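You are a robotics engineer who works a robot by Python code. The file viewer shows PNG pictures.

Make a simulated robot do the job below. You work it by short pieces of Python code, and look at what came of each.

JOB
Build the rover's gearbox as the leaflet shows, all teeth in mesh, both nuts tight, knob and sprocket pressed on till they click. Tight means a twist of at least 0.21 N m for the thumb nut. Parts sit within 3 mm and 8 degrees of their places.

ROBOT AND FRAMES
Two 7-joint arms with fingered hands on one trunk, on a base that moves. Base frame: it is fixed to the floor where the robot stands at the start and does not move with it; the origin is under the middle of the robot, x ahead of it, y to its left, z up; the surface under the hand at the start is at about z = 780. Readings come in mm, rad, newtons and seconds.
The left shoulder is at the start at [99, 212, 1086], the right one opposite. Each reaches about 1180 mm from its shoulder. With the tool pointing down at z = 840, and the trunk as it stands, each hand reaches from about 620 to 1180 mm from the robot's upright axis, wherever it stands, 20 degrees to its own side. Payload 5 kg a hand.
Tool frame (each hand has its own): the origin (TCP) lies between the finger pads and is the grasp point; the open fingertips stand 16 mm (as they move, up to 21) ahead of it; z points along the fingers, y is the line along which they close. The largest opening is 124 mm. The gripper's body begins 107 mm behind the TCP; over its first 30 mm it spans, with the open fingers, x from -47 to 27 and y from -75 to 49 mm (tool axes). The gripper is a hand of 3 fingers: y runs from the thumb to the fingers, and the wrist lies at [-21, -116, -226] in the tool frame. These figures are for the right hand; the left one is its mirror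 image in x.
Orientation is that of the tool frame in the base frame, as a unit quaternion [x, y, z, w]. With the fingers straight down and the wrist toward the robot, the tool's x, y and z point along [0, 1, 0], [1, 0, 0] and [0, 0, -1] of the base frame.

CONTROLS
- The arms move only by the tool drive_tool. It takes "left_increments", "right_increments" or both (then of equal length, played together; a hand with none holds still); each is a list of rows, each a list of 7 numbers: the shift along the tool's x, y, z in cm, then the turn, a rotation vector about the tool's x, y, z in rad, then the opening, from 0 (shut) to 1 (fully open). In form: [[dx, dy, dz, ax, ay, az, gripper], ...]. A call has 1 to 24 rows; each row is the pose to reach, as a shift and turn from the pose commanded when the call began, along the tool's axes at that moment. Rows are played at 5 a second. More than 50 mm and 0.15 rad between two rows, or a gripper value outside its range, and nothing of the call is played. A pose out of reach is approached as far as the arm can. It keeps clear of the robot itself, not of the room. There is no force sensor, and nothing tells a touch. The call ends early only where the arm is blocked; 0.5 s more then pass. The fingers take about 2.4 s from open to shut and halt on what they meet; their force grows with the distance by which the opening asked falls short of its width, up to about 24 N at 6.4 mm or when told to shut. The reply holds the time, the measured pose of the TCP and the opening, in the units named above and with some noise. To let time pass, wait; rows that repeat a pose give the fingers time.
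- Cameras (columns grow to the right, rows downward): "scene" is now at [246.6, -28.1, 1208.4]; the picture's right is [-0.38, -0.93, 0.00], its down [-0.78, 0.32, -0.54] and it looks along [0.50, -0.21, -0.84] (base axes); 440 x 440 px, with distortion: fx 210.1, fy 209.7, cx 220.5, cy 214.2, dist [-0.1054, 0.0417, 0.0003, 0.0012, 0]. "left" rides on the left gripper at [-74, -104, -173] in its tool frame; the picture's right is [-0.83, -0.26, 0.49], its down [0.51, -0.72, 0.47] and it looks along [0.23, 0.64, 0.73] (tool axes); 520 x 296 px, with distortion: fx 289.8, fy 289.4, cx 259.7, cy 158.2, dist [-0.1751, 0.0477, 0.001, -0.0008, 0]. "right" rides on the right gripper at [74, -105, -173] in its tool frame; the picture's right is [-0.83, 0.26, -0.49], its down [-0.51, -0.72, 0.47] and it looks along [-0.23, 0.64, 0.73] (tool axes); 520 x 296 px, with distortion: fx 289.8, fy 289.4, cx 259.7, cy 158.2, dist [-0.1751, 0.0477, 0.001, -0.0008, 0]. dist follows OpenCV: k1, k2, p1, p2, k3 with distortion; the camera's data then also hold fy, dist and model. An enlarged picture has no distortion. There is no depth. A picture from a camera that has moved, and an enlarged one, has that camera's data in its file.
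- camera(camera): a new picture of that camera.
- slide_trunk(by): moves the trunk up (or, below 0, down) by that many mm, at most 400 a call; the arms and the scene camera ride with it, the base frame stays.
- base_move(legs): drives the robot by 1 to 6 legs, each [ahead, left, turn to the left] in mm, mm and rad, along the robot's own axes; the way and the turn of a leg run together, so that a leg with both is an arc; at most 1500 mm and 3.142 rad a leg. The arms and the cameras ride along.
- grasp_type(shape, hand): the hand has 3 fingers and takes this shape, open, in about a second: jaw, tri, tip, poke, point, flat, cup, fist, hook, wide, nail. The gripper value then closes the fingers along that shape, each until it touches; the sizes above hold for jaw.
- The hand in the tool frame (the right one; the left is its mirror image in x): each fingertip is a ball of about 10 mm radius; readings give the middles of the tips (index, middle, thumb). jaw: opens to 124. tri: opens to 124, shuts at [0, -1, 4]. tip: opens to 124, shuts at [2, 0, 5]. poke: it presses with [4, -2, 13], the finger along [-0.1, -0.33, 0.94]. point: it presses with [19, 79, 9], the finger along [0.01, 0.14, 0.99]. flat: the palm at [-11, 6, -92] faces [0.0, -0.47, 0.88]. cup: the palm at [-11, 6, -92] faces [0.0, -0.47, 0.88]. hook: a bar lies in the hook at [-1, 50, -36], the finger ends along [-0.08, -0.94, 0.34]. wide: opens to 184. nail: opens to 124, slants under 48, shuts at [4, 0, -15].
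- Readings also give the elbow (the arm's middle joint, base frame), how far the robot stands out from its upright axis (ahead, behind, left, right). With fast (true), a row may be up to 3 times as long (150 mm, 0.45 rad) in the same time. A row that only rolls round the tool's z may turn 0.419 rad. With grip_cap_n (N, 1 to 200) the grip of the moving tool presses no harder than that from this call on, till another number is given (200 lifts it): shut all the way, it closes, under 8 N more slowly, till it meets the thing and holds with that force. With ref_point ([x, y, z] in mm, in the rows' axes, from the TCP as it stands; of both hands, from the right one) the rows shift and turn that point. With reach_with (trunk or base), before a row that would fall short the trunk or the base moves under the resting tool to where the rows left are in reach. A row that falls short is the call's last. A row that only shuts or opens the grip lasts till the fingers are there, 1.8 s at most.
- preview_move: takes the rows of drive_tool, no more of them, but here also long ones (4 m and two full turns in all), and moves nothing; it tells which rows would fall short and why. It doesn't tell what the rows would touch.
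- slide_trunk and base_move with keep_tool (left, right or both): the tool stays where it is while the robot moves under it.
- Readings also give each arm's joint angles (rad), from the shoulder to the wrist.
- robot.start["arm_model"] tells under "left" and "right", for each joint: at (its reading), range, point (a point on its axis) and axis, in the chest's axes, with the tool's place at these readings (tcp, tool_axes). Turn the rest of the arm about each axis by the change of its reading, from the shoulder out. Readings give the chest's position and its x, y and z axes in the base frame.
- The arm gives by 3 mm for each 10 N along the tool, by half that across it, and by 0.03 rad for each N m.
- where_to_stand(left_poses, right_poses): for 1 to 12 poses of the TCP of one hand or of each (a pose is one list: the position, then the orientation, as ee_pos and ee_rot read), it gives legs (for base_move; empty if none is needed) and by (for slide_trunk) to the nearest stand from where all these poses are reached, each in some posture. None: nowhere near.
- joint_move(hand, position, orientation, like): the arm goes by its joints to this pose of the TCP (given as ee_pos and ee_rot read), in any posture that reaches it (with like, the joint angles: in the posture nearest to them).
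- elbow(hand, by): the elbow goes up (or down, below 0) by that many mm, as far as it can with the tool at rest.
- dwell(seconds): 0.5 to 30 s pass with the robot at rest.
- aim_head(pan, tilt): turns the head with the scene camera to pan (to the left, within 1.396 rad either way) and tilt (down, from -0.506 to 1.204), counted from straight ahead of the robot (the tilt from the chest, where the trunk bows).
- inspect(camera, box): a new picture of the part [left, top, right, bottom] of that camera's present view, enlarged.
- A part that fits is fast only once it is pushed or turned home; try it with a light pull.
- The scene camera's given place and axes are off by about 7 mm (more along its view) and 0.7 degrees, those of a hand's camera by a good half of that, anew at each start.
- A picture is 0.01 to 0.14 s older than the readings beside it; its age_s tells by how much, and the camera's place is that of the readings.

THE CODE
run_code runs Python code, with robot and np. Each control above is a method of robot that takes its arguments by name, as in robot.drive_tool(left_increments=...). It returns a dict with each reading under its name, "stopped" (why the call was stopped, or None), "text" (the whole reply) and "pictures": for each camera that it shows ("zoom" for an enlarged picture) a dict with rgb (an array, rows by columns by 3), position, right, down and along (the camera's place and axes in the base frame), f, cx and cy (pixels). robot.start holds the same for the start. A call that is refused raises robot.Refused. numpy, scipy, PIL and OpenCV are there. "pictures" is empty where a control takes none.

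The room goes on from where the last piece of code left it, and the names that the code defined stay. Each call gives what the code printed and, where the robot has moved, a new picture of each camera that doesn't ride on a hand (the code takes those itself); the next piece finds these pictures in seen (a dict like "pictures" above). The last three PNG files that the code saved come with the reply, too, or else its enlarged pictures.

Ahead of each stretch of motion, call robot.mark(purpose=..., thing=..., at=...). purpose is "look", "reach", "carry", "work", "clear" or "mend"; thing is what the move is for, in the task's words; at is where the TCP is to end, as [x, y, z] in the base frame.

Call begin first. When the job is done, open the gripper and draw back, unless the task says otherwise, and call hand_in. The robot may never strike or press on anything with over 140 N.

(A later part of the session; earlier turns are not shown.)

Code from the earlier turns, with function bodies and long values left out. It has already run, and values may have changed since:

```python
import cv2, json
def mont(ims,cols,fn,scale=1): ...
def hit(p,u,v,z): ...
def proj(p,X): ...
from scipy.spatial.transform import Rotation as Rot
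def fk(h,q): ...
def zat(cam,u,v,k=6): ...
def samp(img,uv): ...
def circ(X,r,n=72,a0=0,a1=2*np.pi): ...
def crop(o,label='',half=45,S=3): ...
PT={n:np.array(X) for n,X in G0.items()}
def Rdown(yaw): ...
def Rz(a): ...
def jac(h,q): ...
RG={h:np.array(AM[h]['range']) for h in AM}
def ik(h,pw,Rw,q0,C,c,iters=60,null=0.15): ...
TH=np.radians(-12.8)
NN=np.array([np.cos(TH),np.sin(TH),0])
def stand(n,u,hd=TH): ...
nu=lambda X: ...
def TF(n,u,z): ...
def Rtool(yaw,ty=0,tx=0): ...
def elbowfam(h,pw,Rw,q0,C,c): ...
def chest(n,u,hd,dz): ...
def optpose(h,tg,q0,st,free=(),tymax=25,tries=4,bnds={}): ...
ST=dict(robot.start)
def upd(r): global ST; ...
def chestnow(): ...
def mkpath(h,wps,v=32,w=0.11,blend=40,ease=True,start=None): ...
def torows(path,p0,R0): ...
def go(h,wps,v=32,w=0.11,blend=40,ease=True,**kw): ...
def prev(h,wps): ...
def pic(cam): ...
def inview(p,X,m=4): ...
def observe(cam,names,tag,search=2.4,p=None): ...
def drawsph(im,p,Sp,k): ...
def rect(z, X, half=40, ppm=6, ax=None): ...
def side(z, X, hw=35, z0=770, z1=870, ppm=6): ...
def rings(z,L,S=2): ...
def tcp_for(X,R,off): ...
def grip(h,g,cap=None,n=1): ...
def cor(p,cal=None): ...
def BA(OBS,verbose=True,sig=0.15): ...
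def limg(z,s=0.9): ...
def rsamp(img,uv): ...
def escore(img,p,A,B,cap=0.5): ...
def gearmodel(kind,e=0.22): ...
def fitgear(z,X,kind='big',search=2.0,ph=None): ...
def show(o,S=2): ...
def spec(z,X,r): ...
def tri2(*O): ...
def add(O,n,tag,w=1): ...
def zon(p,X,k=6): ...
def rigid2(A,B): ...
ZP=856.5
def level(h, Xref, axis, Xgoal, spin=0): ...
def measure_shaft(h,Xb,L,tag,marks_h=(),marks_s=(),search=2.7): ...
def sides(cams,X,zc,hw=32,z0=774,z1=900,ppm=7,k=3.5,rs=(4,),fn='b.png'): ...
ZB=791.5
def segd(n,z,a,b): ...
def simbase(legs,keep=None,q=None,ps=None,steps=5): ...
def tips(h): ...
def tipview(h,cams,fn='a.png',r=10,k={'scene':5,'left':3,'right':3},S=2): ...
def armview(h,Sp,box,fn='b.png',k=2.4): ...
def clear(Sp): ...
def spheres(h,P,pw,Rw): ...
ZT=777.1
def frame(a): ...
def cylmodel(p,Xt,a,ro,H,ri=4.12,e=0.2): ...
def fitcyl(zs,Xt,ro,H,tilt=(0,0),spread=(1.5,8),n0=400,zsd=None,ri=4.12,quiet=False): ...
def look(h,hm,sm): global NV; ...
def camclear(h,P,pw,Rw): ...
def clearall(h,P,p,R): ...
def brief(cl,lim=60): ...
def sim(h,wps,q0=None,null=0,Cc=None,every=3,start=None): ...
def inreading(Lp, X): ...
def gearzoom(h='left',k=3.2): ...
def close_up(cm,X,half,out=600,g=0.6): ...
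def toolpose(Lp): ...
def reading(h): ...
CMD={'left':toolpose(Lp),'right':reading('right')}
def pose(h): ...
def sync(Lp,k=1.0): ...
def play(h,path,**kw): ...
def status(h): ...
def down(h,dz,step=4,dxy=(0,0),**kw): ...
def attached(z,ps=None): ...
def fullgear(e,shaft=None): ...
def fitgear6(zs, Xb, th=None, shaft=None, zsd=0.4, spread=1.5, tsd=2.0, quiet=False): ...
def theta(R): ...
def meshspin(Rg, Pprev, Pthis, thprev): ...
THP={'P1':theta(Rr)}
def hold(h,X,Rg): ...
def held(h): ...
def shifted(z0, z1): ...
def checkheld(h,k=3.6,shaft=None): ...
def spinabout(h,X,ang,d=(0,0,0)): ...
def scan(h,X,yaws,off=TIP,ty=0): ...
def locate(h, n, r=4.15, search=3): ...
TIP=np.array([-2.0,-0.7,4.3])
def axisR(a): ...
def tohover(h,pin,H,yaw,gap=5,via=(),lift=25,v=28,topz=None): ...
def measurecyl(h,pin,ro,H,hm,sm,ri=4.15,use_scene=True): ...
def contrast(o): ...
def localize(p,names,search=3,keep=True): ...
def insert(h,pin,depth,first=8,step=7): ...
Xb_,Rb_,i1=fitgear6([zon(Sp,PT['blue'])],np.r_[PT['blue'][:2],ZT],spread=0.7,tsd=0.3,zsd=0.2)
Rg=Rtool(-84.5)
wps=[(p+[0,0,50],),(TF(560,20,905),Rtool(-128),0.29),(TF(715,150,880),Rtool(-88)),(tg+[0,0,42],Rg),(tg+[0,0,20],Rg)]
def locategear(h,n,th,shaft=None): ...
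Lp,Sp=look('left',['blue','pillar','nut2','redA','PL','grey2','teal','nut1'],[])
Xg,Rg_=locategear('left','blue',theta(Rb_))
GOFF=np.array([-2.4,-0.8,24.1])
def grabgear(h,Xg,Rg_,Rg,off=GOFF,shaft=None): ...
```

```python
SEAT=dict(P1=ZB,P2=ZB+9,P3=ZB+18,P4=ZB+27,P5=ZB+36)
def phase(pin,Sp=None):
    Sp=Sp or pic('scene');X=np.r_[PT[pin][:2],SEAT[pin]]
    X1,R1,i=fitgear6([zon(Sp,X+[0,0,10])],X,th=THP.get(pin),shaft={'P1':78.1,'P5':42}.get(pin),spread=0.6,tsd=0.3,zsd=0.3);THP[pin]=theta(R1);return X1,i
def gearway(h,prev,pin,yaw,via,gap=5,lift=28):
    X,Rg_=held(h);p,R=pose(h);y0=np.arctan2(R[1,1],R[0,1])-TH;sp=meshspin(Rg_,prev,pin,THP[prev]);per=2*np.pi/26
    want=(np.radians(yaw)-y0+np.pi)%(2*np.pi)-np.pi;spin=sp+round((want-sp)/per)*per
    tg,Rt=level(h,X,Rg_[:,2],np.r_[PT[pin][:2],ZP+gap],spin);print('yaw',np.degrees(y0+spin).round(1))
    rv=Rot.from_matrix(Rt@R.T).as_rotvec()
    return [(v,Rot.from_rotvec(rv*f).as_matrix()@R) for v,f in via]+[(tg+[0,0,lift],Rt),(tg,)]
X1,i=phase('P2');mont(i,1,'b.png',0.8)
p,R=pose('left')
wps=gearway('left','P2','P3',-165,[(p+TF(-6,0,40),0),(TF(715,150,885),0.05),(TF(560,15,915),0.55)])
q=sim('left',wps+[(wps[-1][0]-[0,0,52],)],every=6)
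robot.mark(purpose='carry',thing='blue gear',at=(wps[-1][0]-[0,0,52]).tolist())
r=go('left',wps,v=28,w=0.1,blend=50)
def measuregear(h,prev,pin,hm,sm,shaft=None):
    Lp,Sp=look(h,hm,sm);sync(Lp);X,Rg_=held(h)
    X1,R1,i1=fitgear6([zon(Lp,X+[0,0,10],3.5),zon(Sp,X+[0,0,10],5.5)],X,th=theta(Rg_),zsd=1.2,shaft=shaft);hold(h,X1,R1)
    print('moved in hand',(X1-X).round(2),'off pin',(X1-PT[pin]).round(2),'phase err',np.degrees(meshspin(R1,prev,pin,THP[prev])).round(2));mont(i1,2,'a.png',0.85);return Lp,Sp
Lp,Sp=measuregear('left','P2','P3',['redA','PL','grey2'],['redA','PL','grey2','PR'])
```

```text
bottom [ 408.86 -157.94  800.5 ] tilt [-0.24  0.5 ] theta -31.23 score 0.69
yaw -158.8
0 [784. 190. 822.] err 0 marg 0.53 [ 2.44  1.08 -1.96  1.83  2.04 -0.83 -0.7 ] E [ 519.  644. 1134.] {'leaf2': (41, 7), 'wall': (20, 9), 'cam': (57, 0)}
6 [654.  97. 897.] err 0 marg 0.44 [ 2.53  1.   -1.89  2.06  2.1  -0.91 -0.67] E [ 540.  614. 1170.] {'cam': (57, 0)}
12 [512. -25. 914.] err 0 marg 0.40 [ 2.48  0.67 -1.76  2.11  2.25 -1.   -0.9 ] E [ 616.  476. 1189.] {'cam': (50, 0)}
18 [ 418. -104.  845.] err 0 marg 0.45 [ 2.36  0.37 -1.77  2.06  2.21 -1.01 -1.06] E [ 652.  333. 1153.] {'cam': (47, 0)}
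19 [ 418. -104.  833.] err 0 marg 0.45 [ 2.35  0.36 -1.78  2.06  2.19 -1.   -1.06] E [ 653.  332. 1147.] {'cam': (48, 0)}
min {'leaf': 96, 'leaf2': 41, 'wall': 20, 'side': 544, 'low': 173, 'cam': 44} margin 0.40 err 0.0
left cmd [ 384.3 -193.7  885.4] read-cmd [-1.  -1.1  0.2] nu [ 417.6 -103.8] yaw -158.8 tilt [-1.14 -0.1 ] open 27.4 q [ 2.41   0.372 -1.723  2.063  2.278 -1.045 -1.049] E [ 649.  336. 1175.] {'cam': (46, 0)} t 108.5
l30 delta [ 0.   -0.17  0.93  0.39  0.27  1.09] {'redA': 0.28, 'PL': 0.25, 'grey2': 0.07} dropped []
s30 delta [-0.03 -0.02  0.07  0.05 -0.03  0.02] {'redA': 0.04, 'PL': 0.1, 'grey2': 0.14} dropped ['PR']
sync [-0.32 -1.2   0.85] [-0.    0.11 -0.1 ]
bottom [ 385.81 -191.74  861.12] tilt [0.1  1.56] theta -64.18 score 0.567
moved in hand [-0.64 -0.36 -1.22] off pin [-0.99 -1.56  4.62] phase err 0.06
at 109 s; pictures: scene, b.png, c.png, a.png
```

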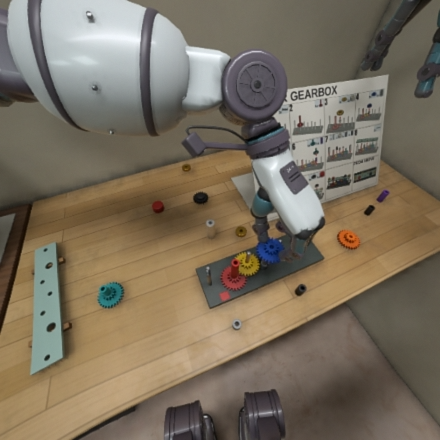

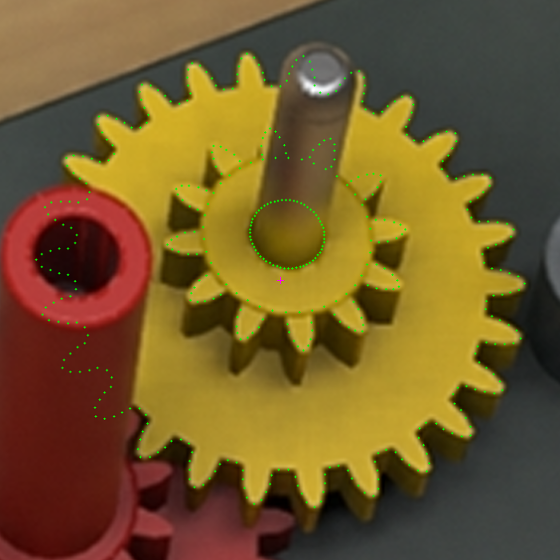

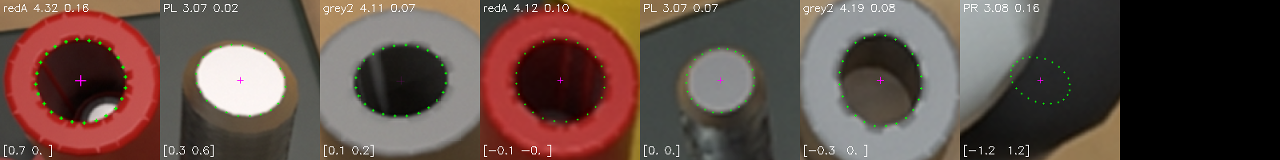

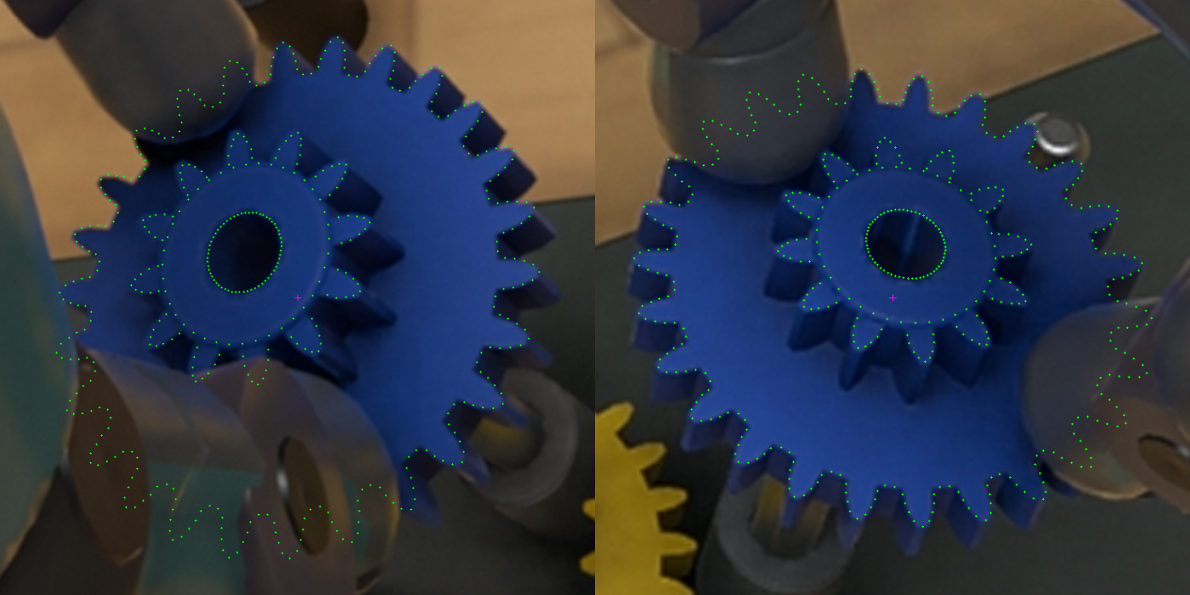

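```python
insert('left','P3',ZP-(SEAT['P3']+11.5))
Lp,Sp=measuregear('left','P2','P3',['redA','PL','grey2'],['redA','PL','grey2','PR'])
```

```text
read-cmd [-0.2  0.6  0.2] open 27.0
l31 delta [ 0.38  1.02 -0.31 -0.17  0.24  0.91] {'redA': 0.16, 'PL': 0.29, 'grey2': 0.03} dropped []
s31 delta [-0.   -0.02  0.07  0.02  0.    0.06] {'redA': 0.1, 'PL': 0.05, 'grey2': 0.07, 'PR': 0.11} dropped []
sync [-0.02  0.31 -1.12] [ 0.1  -0.1  -0.02]
bottom [ 387.3  -189.75  820.99] tilt [-0.48  0.9 ] theta -64.13 score 0.514
moved in hand [0.47 0.07 1.1 ] off pin [  0.5    0.42 -35.51] phase err 0.02
at 111 s; pictures: scene, c.png, a.png
```

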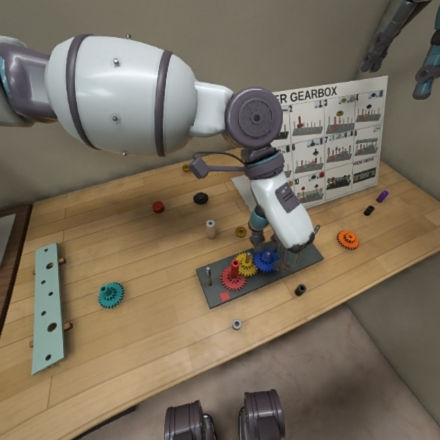

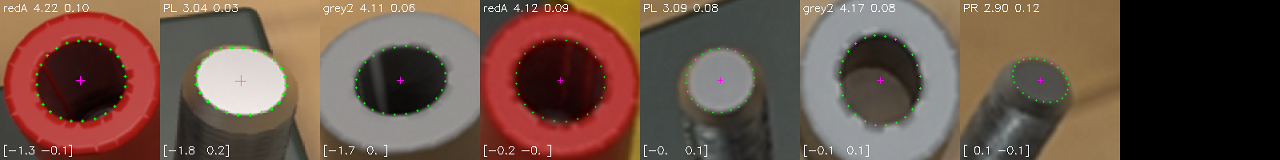

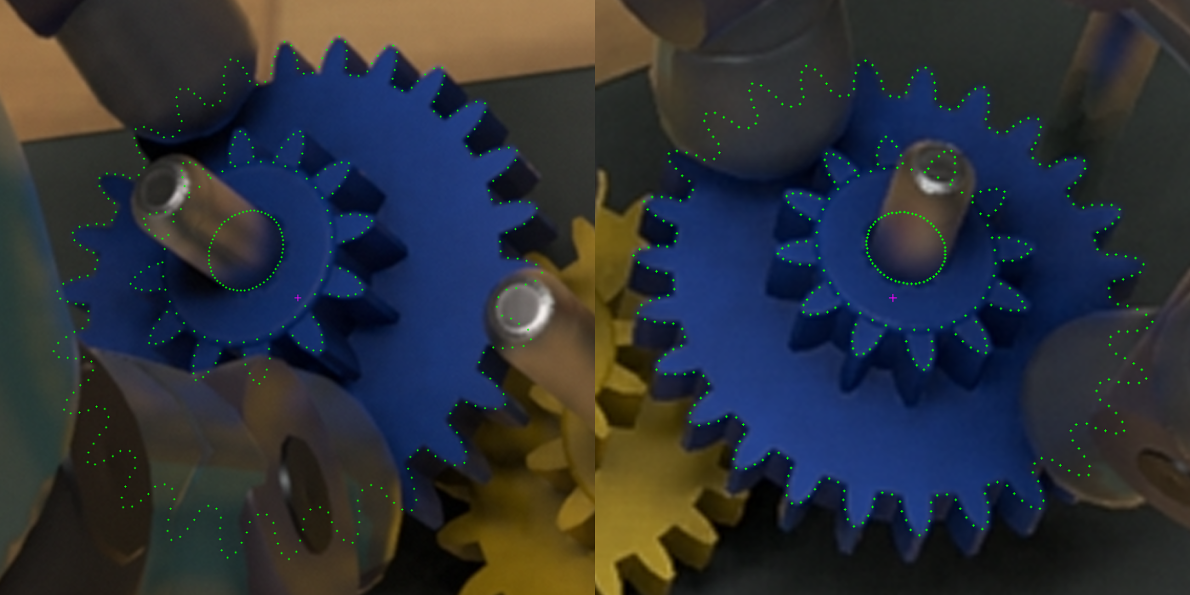

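```python
down('left',11,3,dxy=(-0.3,-0.2))
robot.mark(purpose='clear',thing='blue gear',at=(pose('left')[0]+[0,0,55]).tolist())
grip('left',0.3,cap=200)
THP['P3']=theta(held('left')[1])
Sp=pic('scene');X1,i=phase('P3',Sp);X2,i2=phase('P2',Sp);mont(i+i2,2,'a.png',0.8)
def meshcheck(prev,pin): print(prev,pin,'mesh error deg',np.degrees(meshspin(Rz(THP[pin]),prev,pin,THP[prev])).round(2))
meshcheck('P2','P3')
for n in('black1','black2'):
    for H in(25,27,29): fitcyl([zon(Sp,PT[n]-[0,0,13])],hit(cor(Sp),*proj(cor(Sp),PT[n])[0],ZT+H),8.5,H,spread=(0.3,0.05),zsd=0.05,n0=60)
scan('left',np.r_[PT['black1'][:2],797],(-185,-170,-155,-140,-125))
```

```text
cmd [ 384.6 -193.9  833.9] read-cmd [-0.8  0.6  1.1] open 27.0
left open 36.9 [[-1.6, 28.7, 5.0], [12.3, -4.9, -57.2], [-0.6, -28.5, 3.5]] [383.8, -193.3, 835.4] t 113.0
bottom [ 386.71 -189.97  809.6 ] tilt [-0.47  0.5 ] theta -63.15 score 0.54
bottom [ 408.9  -157.9   800.57] tilt [-0.43  0.32] theta -31.15 score 0.579
P2 P3 mesh error deg -1.0
top [ 302.45 -218.5   802.1 ] bottom [ 302.33 -217.74  777.11] tilt [ 0.3 -1.7] score 0.877
top [ 302.31 -217.51  804.1 ] bottom [ 302.34 -217.74  777.1 ] tilt [-0.1  0.5] score 0.862
top [ 302.22 -216.37  806.1 ] bottom [ 302.35 -217.77  777.14] tilt [-0.2  2.8] score 0.835
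top [ 337.3  -541.68  802.1 ] bottom [ 336.94 -540.    777.15] tilt [ 0.8 -3.9] score 0.705
top [ 336.95 -539.34  804.1 ] bottom [ 337.03 -539.87  777.1 ] tilt [-0.2  1.1] score 0.708
top [ 336.65 -536.6   806.09] bottom [ 336.6  -536.12  777.1 ] tilt [ 0.1 -1. ] score 0.606
-185 err 0 marg 0.52 {'cam': (34, 0)} {'P4': 25, 'P5': 15}
-170 err 0 marg 0.47 {} {'P4': 23, 'P5': 24}
-155 err 0 marg 0.40 {} {'P3': 21}
-140 err 0 marg 0.32 {} {'P3': 21}
-125 err 0 marg 0.24 {} {}
at 113 s; pictures: scene, a.png
```

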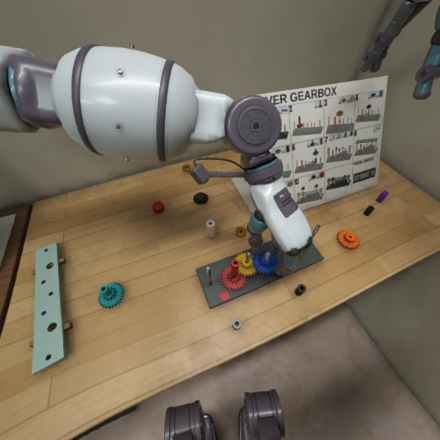

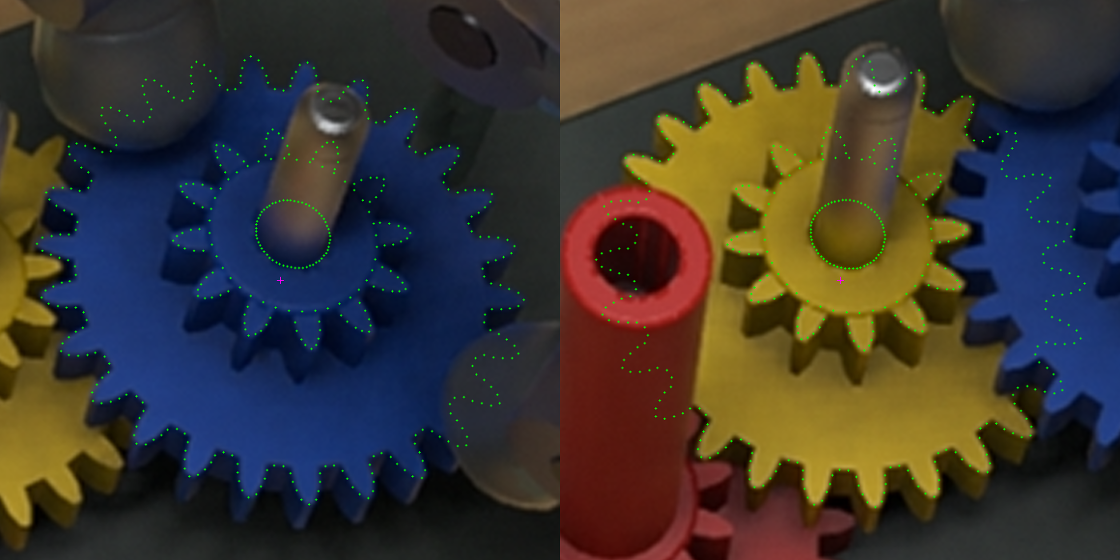

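```python
def pickcyl(h,n,yaw,H,via,ro=8.5,below=7,opn=0.25,hm=None,purpose_at=None,hover=None,ty=0):
    Rg=Rtool(yaw,ty);zb=max(ZT+H-below,ZT+14.5);tg=tcp_for(np.r_[PT[n][:2],zb],Rg,TIP)
    hov=(ZT+H-zb)+18 if hover is None else hover
    wps=list(via)+[(tg+[0,0,hov+28],Rg),(tg+[0,0,hov],Rg,opn)]
    return Rg,tg,wps
def grabcyl(h,n,H,Rg,tg,ro=8.5,hm=(),lift=24,cap=8):
    if hm: Lp,Sp=look(h,list(hm),[]);sync(Lp)
    o=locate(h,n);t2=tcp_for(np.r_[o['X'][:2],tg[2]+(Rg@TIP)[2]],Rg,TIP)
    go(h,[(t2+[0,0,(pose(h)[0][2]-t2[2])*0.6],Rg),(t2,)],v=9,blend=8)
    grip(h,0,cap=cap,n=2);g0=zat(h,270,222,5)
    return o,g0
def liftcheck(h,o,g0,H,ro=8.5,lift=24):
    down(h,-lift,8);g1=zat(h,270,222,5 if H<30 else 3.5)
    Xs,a,ims=fitcyl([attached(g1)],o['X']+[0,0,lift],ro,H,ri=4.15,spread=(2,4),zsd=0.3,n0=600);hold(h,Xs-a*H,axisR(a))
    mont([g0['rgb'],g1['rgb'],cv2.resize(ims[0],(296,296))],3,'a.png',1.0)
p,R=pose('left')
Rg,tg,wps=pickcyl('left','black1',-152,26.7,[(p+[0,0,52],),(TF(380,-125,888),Rtool(-155))])
q=sim('left',wps+[(tg,)],every=99)
robot.mark(purpose='reach',thing='black spacer',at=tg.tolist())
r=go('left',wps,v=26,blend=25)
o,g0=grabcyl('left','black1',26.7,Rg,tg,hm=['black1','grey2'])
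robot.mark(purpose='carry',thing='black spacer',at=np.r_[PT['P4'][:2],855].tolist())
liftcheck('left',o,g0,26.7)
```

```text
0 [ 418. -104.  847.] err 0 marg 0.46 [ 2.36  0.35 -1.77  2.05  2.22 -1.03 -1.05] E [ 652.  327. 1154.] {'cam': (46, 0)}
7 [ 343. -147.  801.] err 0 marg 0.38 [ 2.38  0.22 -1.87  2.13  2.05 -0.73 -0.78] E [ 649.  263. 1162.] {'cam': (57, 0)}
min {'leaf': 98, 'leaf2': 169, 'wall': 146, 'side': 496, 'low': 160, 'cam': 45} margin 0.37 err 0.0
left cmd [ 302.2 -219.6  826.1] read-cmd [-1.   2.3 -0.8] nu [ 343.4 -147.2] yaw -152.0 tilt [0. 0.] open 31.7 q [ 2.398  0.23  -1.833  2.138  2.086 -0.761 -0.78 ] E [ 648.  269. 1172.] {'cam': (56, 0)} t 115.3
l32 delta [-0.62 -0.36 -0.82  0.17 -0.48 -0.04] {'black1': 0.09, 'grey2': 0.07} dropped []
sync [-0.69  0.58 -0.3 ] [ 0.02  0.32 -0.03]
black1 seen [ 302.41 -217.43  804.06] d [0.02 0.09] r 4.25 rms 0.10
left cmd [ 302.3 -219.5  801.1] read-cmd [1.  0.2 0.2] nu [ 343.4 -147.1] yaw -152.0 tilt [0. 0.] open 31.0 q [ 2.398  0.213 -1.876  2.133  2.058 -0.73  -0.784] E [ 649.  261. 1168.] {'cam': (59, 0)} t 116.8
left open 10.5 [[-2.9, 12.6, 4.6], [12.3, -5.3, -68.4], [0.0, -16.8, 3.2]] [303.3, -219.4, 801.3] t 118.8
cmd [ 302.3 -219.5  825.1] read-cmd [-0.6 -0.1  0.4] open 10.5
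top [ 301.99 -217.14  828.06] bottom [ 303.23 -217.49  801.39] tilt [-2.7  0.7] score 0.609
at 120 s; pictures: scene, c.png, a.png
```

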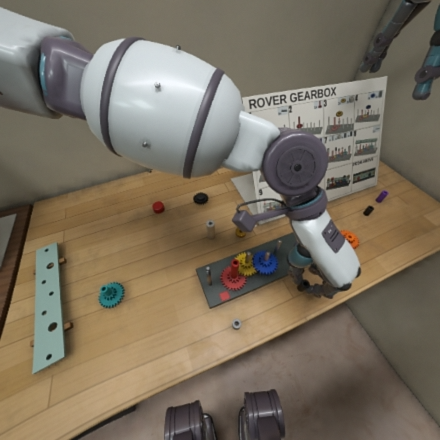

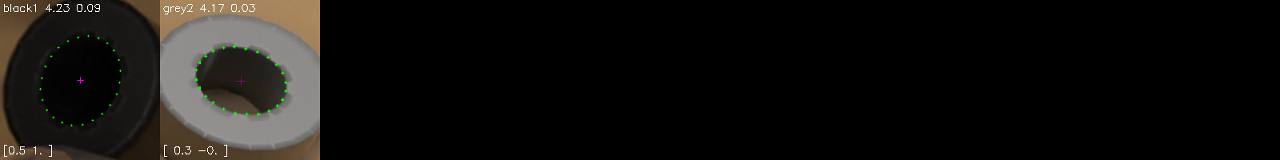

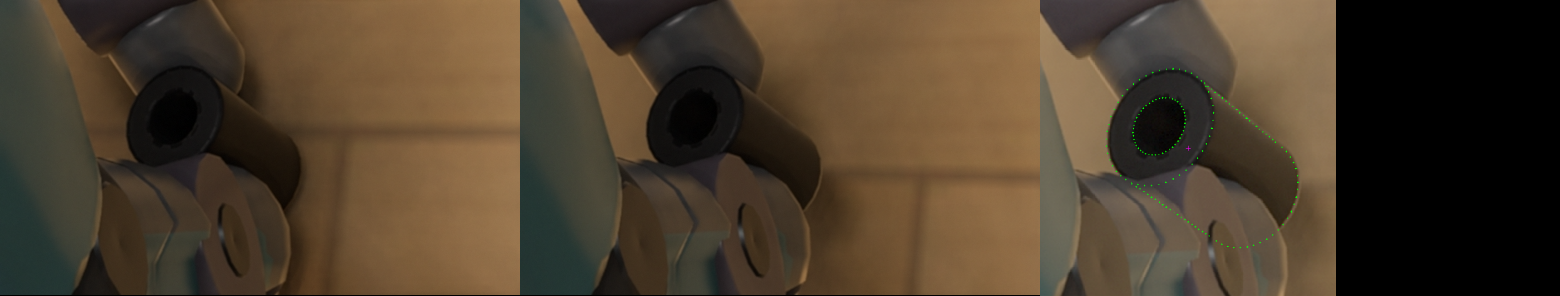

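```python
p,R=pose('left')
wps=tohover('left','P4',26.7,-155,via=[(p+[0,0,72],)],lift=16)
q=sim('left',wps+[(wps[-1][0]-[0,0,32],)],every=99)
r=go('left',wps,v=24,blend=30)
Lp,Sp=measurecyl('left','P4',8.5,26.7,['redA','PL','grey2'],['redA','PL','grey2','PR'])
```

```text
0 [ 343. -147.  838.] err 0 marg 0.38 [ 2.43  0.23 -1.83  2.14  2.12 -0.76 -0.79] E [ 644.  270. 1188.] {'cam': (57, 0)}
7 [ 434. -138.  853.] err 0 marg 0.54 [ 2.34  0.33 -1.75  1.97  2.25 -1.   -1.06] E [ 652.  317. 1148.] {'cam': (48, 0)}
min {'leaf': 74, 'leaf2': 172, 'wall': 146, 'side': 496, 'low': 197, 'cam': 46} margin 0.37 err 0.0
left cmd [ 393.  -230.8  885.2] read-cmd [ 0.8 -0.2  0.1] nu [ 434.4 -138. ] yaw -155.0 tilt [-1.42  2.37] open 10.5 q [ 2.37   0.342 -1.702  1.976  2.283 -1.042 -1.026] E [ 652.  320. 1159.] {'cam': (46, 0)} t 122.1
l33 delta [-0.14  0.25  0.88 -0.14 -0.28  1.45] {'redA': 0.21, 'PL': 0.2, 'grey2': 0.06} dropped []
s33 delta [-0.06 -0.07  0.04  0.08 -0.04  0.02] {'redA': 0.02, 'PL': 0.03, 'grey2': 0.07, 'PR': 0.01} dropped []
sync [0.82 0.21 1.03] [ 0.08 -0.16  0.16]
top [ 393.99 -228.    889.56] bottom [ 394.01 -227.77  862.87] tilt [-0.1 -0.5] score 0.658
off pin [1.02 0.62 6.37]
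at 122 s; pictures: scene, c.png, a.png
```

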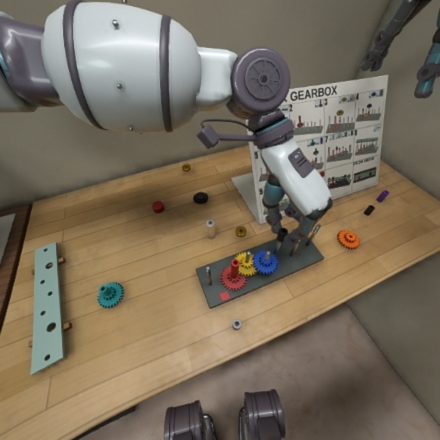

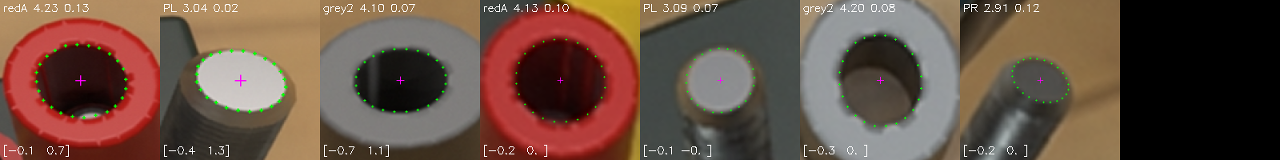

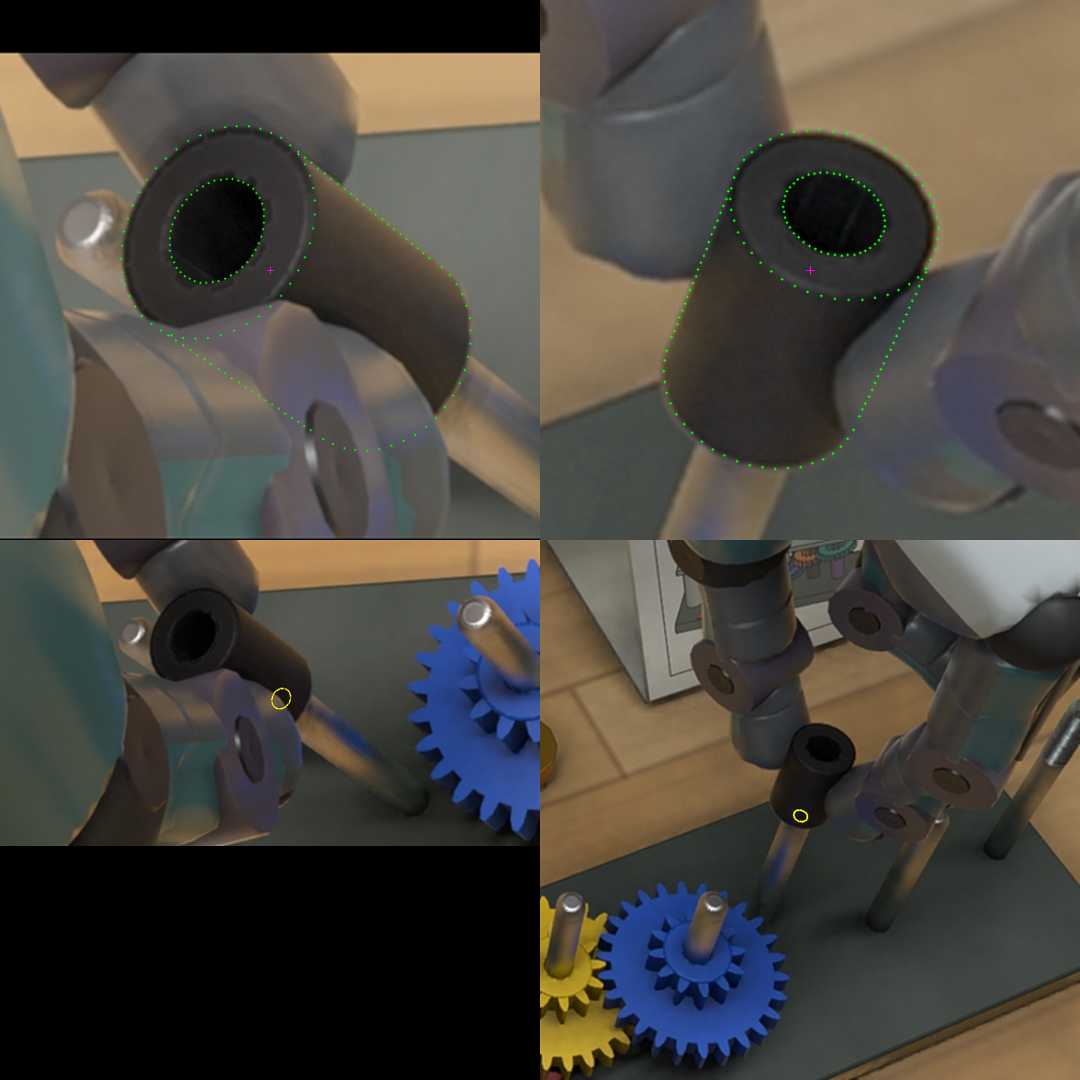

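```python
g0=zat('left',266,220,5)
insert('left','P4',28)
g1=zat('left',266,220,5)
robot.mark(purpose='clear',thing='black spacer',at=(pose('left')[0]+[0,0,40]).tolist())
grip('left',0.22,cap=200)
Sp=pic('scene');mont([g0['rgb'],g1['rgb'],zon(Sp,PT['P4']-[0,0,30])['rgb']],3,'a.png',1.0)
CMD['right']=reading('right');p,R=pose('right')
for n_,u_,z_,pit in((400,-470,1270,55),(330,-470,1230,50),(380,-450,1330,70)):
    Rr_=Rtool(5,0,pit);print(np.degrees(np.arcsin(Rr_[2,2])),Rr_[:,2]@NN)
    Rr_=Rr_ if Rr_[:,2]@NN>0 else Rtool(5,0,-pit)
    q=sim('right',[(p+[0,0,25],),(TF(n_,u_,z_),Rr_)],every=99)
    C,c=chestnow();print('wrist',nu(fk('right',q)[2][5]@C.T+c))
```

```text
read-cmd [-1.3  0.8 -0.2] open 10.4
left open 26.3 [[-2.8, 23.8, 4.9], [12.3, -5.2, -58.6], [0.5, -25.3, 2.3]] [391.6, -230.3, 851.5] t 125.6
-35.00000000000001 -0.8160349234517084
0 [ 555. -406. 1107.] err 0 marg 0.17 [ 1.79  1.16 -0.43  2.07 -1.84  1.84 -2.49] E [ 163. -569. 1030.] {'side': (58, 3), 'cam': (57, 0)}
11 [ 400. -470. 1270.] err 38 marg 0.00 [ 2.9   1.98 -1.43  2.22 -1.28  0.75 -3.  ] E [-156. -510.  986.] {'cam': (58, 0)}
min {'leaf': 104, 'leaf2': 864, 'wall': 245, 'side': 49, 'low': 282, 'cam': 57} margin 0.00 err 37.7
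wrist [ 152. -513. 1305.]
-40.00000000000001 -0.7631294127377697
0 [ 555. -406. 1107.] err 0 marg 0.17 [ 1.79  1.16 -0.43  2.07 -1.83  1.84 -2.49] E [ 163. -569. 1030.] {'side': (58, 3), 'cam': (57, 0)}
10 [ 330. -470. 1230.] err 66 marg 0.00 [ 2.97  2.1  -1.42  2.26 -1.2   0.97 -3.  ] E [-184. -479.  939.] {'cam': (55, 0)}
min {'leaf': 104, 'leaf2': 864, 'wall': 246, 'side': 48, 'low': 282, 'cam': 55} margin 0.00 err 65.6
wrist [  95. -514. 1281.]
-20.00000000000001 -0.9361168066628591
0 [ 555. -406. 1108.] err 0 marg 0.17 [ 1.79  1.16 -0.43  2.07 -1.83  1.84 -2.49] E [ 163. -569. 1030.] {'side': (58, 3), 'cam': (57, 0)}
13 [ 380. -450. 1330.] err 20 marg 0.00 [ 2.94  2.02 -1.42  2.28 -1.32  0.52 -3.  ] E [-164. -501.  969.] {'cam': (57, 0)}
min {'leaf': 104, 'leaf2': 864, 'wall': 245, 'side': 48, 'low': 282, 'cam': 57} margin 0.00 err 20.2
wrist [ 131. -493. 1298.]
at 126 s; pictures: scene, a.png
```

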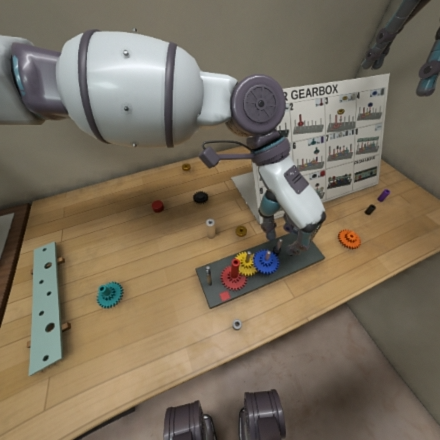

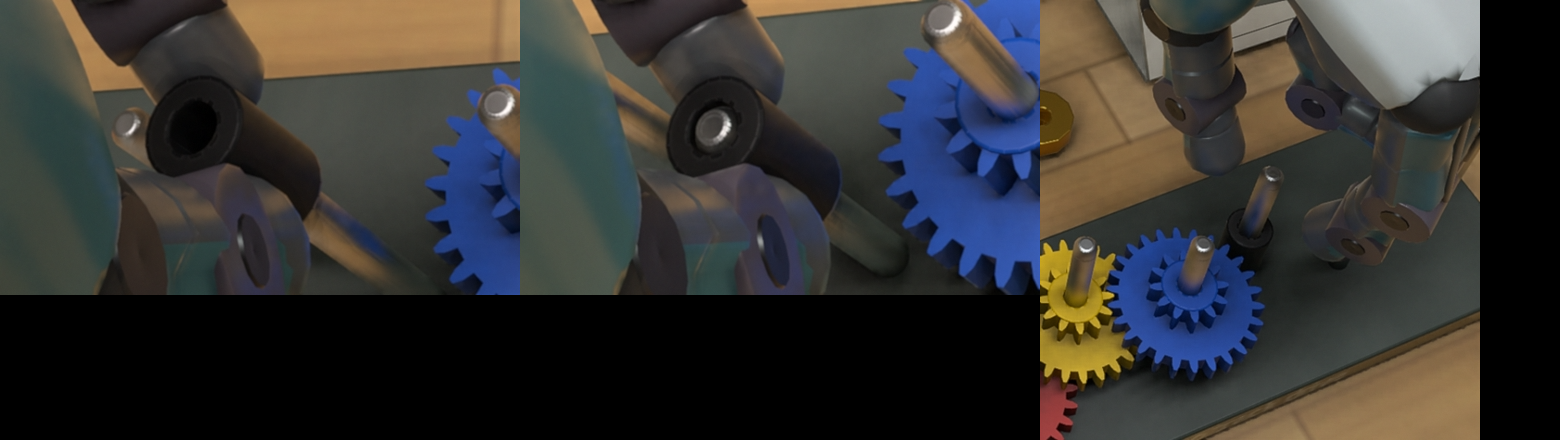

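```python
import inspect
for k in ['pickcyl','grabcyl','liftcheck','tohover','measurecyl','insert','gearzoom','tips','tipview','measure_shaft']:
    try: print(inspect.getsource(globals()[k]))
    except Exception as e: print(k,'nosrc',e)
print(ST)
print({k:v.round(1).tolist() for k,v in PT.items()})
print(RG)
```

```text
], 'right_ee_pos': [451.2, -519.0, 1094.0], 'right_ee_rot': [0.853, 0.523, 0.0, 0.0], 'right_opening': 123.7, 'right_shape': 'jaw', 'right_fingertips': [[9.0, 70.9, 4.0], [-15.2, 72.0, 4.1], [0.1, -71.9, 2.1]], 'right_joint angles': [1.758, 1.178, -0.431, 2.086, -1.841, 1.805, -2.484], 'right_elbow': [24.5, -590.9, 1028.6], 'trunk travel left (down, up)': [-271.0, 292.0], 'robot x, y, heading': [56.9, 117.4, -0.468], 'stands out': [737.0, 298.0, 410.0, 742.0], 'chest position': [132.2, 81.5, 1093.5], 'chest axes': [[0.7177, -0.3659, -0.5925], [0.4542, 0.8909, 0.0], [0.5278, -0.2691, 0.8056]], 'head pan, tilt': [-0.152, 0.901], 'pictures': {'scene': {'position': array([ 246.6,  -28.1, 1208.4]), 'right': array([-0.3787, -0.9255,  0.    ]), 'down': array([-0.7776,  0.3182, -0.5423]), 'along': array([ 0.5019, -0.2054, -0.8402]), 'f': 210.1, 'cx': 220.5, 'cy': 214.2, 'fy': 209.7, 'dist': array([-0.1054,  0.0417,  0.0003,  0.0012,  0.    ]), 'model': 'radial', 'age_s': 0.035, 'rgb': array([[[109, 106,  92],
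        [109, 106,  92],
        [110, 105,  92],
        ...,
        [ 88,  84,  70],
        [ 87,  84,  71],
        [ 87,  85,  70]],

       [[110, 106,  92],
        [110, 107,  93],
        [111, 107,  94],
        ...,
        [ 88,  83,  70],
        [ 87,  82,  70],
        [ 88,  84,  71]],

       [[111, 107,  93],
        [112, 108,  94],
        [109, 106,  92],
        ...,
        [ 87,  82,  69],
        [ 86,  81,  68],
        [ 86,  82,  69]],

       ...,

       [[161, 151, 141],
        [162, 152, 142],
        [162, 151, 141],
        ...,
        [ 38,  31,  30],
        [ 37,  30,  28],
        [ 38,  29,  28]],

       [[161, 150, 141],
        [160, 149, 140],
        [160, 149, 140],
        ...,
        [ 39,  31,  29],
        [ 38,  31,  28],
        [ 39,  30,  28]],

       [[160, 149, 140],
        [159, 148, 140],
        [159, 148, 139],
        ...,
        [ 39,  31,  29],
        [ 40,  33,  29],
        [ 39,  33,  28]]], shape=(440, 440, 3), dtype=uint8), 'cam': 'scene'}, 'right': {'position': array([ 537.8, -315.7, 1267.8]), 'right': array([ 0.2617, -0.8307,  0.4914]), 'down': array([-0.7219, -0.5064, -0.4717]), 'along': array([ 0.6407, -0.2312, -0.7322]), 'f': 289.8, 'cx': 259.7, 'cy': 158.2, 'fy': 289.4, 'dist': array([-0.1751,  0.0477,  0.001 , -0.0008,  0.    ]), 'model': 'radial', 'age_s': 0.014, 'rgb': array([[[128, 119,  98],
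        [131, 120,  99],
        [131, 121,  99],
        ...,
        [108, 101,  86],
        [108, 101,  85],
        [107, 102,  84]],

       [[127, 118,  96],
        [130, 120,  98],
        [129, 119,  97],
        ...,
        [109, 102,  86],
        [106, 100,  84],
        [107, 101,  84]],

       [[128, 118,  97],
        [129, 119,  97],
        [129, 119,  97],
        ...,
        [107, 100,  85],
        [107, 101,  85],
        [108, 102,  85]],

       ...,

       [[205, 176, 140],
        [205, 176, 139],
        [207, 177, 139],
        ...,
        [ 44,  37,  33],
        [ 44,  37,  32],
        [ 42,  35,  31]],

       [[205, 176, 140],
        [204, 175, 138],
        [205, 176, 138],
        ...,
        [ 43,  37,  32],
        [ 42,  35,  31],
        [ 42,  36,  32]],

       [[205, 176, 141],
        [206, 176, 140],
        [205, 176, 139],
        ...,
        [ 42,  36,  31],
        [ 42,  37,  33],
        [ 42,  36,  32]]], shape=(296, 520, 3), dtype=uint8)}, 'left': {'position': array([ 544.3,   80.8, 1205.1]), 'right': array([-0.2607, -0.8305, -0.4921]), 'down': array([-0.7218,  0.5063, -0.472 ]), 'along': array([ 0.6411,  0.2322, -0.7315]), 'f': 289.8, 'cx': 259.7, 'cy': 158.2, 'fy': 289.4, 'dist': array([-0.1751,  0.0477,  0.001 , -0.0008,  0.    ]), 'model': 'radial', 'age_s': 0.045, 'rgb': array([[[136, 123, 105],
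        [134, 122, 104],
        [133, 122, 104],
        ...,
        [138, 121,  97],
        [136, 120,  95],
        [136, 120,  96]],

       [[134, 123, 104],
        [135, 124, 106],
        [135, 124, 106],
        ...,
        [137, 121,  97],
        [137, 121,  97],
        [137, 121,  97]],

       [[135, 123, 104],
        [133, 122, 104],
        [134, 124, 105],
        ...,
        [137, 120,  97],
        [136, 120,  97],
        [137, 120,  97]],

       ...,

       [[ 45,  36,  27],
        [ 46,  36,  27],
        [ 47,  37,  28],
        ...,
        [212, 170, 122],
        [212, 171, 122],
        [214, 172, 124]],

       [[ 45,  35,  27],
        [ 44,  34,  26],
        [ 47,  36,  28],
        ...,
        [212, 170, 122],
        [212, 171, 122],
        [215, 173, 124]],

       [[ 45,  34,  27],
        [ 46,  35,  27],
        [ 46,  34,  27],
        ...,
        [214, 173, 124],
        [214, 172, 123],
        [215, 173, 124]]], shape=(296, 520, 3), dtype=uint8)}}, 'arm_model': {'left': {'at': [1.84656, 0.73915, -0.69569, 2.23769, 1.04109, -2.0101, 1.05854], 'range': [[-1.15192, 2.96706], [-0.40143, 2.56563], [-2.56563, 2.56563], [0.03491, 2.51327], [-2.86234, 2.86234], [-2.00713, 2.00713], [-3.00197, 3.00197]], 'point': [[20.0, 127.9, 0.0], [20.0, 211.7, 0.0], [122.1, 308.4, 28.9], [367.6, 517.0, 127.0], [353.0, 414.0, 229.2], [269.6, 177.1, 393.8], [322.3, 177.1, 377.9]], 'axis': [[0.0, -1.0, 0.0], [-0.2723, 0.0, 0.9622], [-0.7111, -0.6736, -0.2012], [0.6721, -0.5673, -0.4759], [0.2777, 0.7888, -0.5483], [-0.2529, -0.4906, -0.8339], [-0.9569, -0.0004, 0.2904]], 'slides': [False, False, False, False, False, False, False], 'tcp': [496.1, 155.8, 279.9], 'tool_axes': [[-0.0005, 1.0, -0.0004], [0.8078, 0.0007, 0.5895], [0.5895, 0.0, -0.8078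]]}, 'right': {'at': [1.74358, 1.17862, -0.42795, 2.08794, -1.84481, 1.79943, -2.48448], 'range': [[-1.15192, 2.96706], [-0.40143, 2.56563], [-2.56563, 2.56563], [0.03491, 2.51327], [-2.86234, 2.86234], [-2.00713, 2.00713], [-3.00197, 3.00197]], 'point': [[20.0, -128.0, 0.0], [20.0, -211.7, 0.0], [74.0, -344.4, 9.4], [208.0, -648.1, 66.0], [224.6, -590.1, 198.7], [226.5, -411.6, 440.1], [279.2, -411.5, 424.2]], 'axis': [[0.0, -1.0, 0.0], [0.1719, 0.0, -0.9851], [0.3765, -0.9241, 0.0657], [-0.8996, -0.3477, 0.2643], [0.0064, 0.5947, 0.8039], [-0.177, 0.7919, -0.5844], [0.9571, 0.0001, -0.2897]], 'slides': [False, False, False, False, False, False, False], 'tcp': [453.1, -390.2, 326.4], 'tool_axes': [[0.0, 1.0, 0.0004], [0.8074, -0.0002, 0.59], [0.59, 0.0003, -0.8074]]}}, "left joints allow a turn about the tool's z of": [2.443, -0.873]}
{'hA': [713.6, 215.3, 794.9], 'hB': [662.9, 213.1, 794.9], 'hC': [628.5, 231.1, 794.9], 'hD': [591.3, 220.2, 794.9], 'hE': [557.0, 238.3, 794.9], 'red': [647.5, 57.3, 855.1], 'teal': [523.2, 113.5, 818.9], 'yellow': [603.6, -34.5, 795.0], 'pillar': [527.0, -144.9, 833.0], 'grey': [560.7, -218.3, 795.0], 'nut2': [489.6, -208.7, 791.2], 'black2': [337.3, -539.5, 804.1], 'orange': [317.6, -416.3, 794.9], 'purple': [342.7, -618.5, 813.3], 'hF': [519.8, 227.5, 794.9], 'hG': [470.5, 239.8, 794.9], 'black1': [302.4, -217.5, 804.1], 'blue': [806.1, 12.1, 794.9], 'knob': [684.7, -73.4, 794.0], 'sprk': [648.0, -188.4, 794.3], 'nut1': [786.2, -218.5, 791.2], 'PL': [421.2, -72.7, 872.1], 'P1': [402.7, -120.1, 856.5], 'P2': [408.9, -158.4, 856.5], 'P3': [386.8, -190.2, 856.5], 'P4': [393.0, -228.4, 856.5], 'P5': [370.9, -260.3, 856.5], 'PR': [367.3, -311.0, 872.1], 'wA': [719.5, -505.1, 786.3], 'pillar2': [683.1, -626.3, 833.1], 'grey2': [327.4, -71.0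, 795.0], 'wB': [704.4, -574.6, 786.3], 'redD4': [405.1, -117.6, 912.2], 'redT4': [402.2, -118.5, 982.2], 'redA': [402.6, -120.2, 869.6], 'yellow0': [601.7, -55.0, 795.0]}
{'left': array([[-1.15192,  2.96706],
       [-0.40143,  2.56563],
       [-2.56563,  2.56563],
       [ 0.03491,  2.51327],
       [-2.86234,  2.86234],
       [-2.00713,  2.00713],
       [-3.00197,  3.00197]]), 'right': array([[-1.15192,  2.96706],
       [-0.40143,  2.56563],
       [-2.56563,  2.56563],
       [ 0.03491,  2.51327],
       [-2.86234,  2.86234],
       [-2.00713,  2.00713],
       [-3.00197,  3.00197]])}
at 126 s; pictures: none, as the robot has not moved
```

```python
print({k:v for k,v in ST.items() if k.startswith('left')})
Sp=pic('scene');Lp=pic('left');Rp=pic('right')
mont([Sp['rgb']],1,'a.png',2.2);mont([Lp['rgb'],Rp['rgb']],1,'b.png',1.8)
```

```text
{'left_ee_pos': [391.6, -230.3, 851.5], 'left_ee_rot': [0.779, -0.626, -0.018, 0.01], 'left_opening': 26.3, 'left_shape': 'tip', 'left_fingertips': [[-2.8, 23.8, 4.9], [12.3, -5.2, -58.6], [0.5, -25.3, 2.3]], 'left_joint angles': [2.351, 0.339, -1.744, 1.986, 2.244, -0.995, -1.044], 'left_elbow': [707.6, 165.9, 1144.0], "left joints allow a turn about the tool's z of": [2.443, -0.873]}
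at 126 s; pictures: a.png, b.png
```

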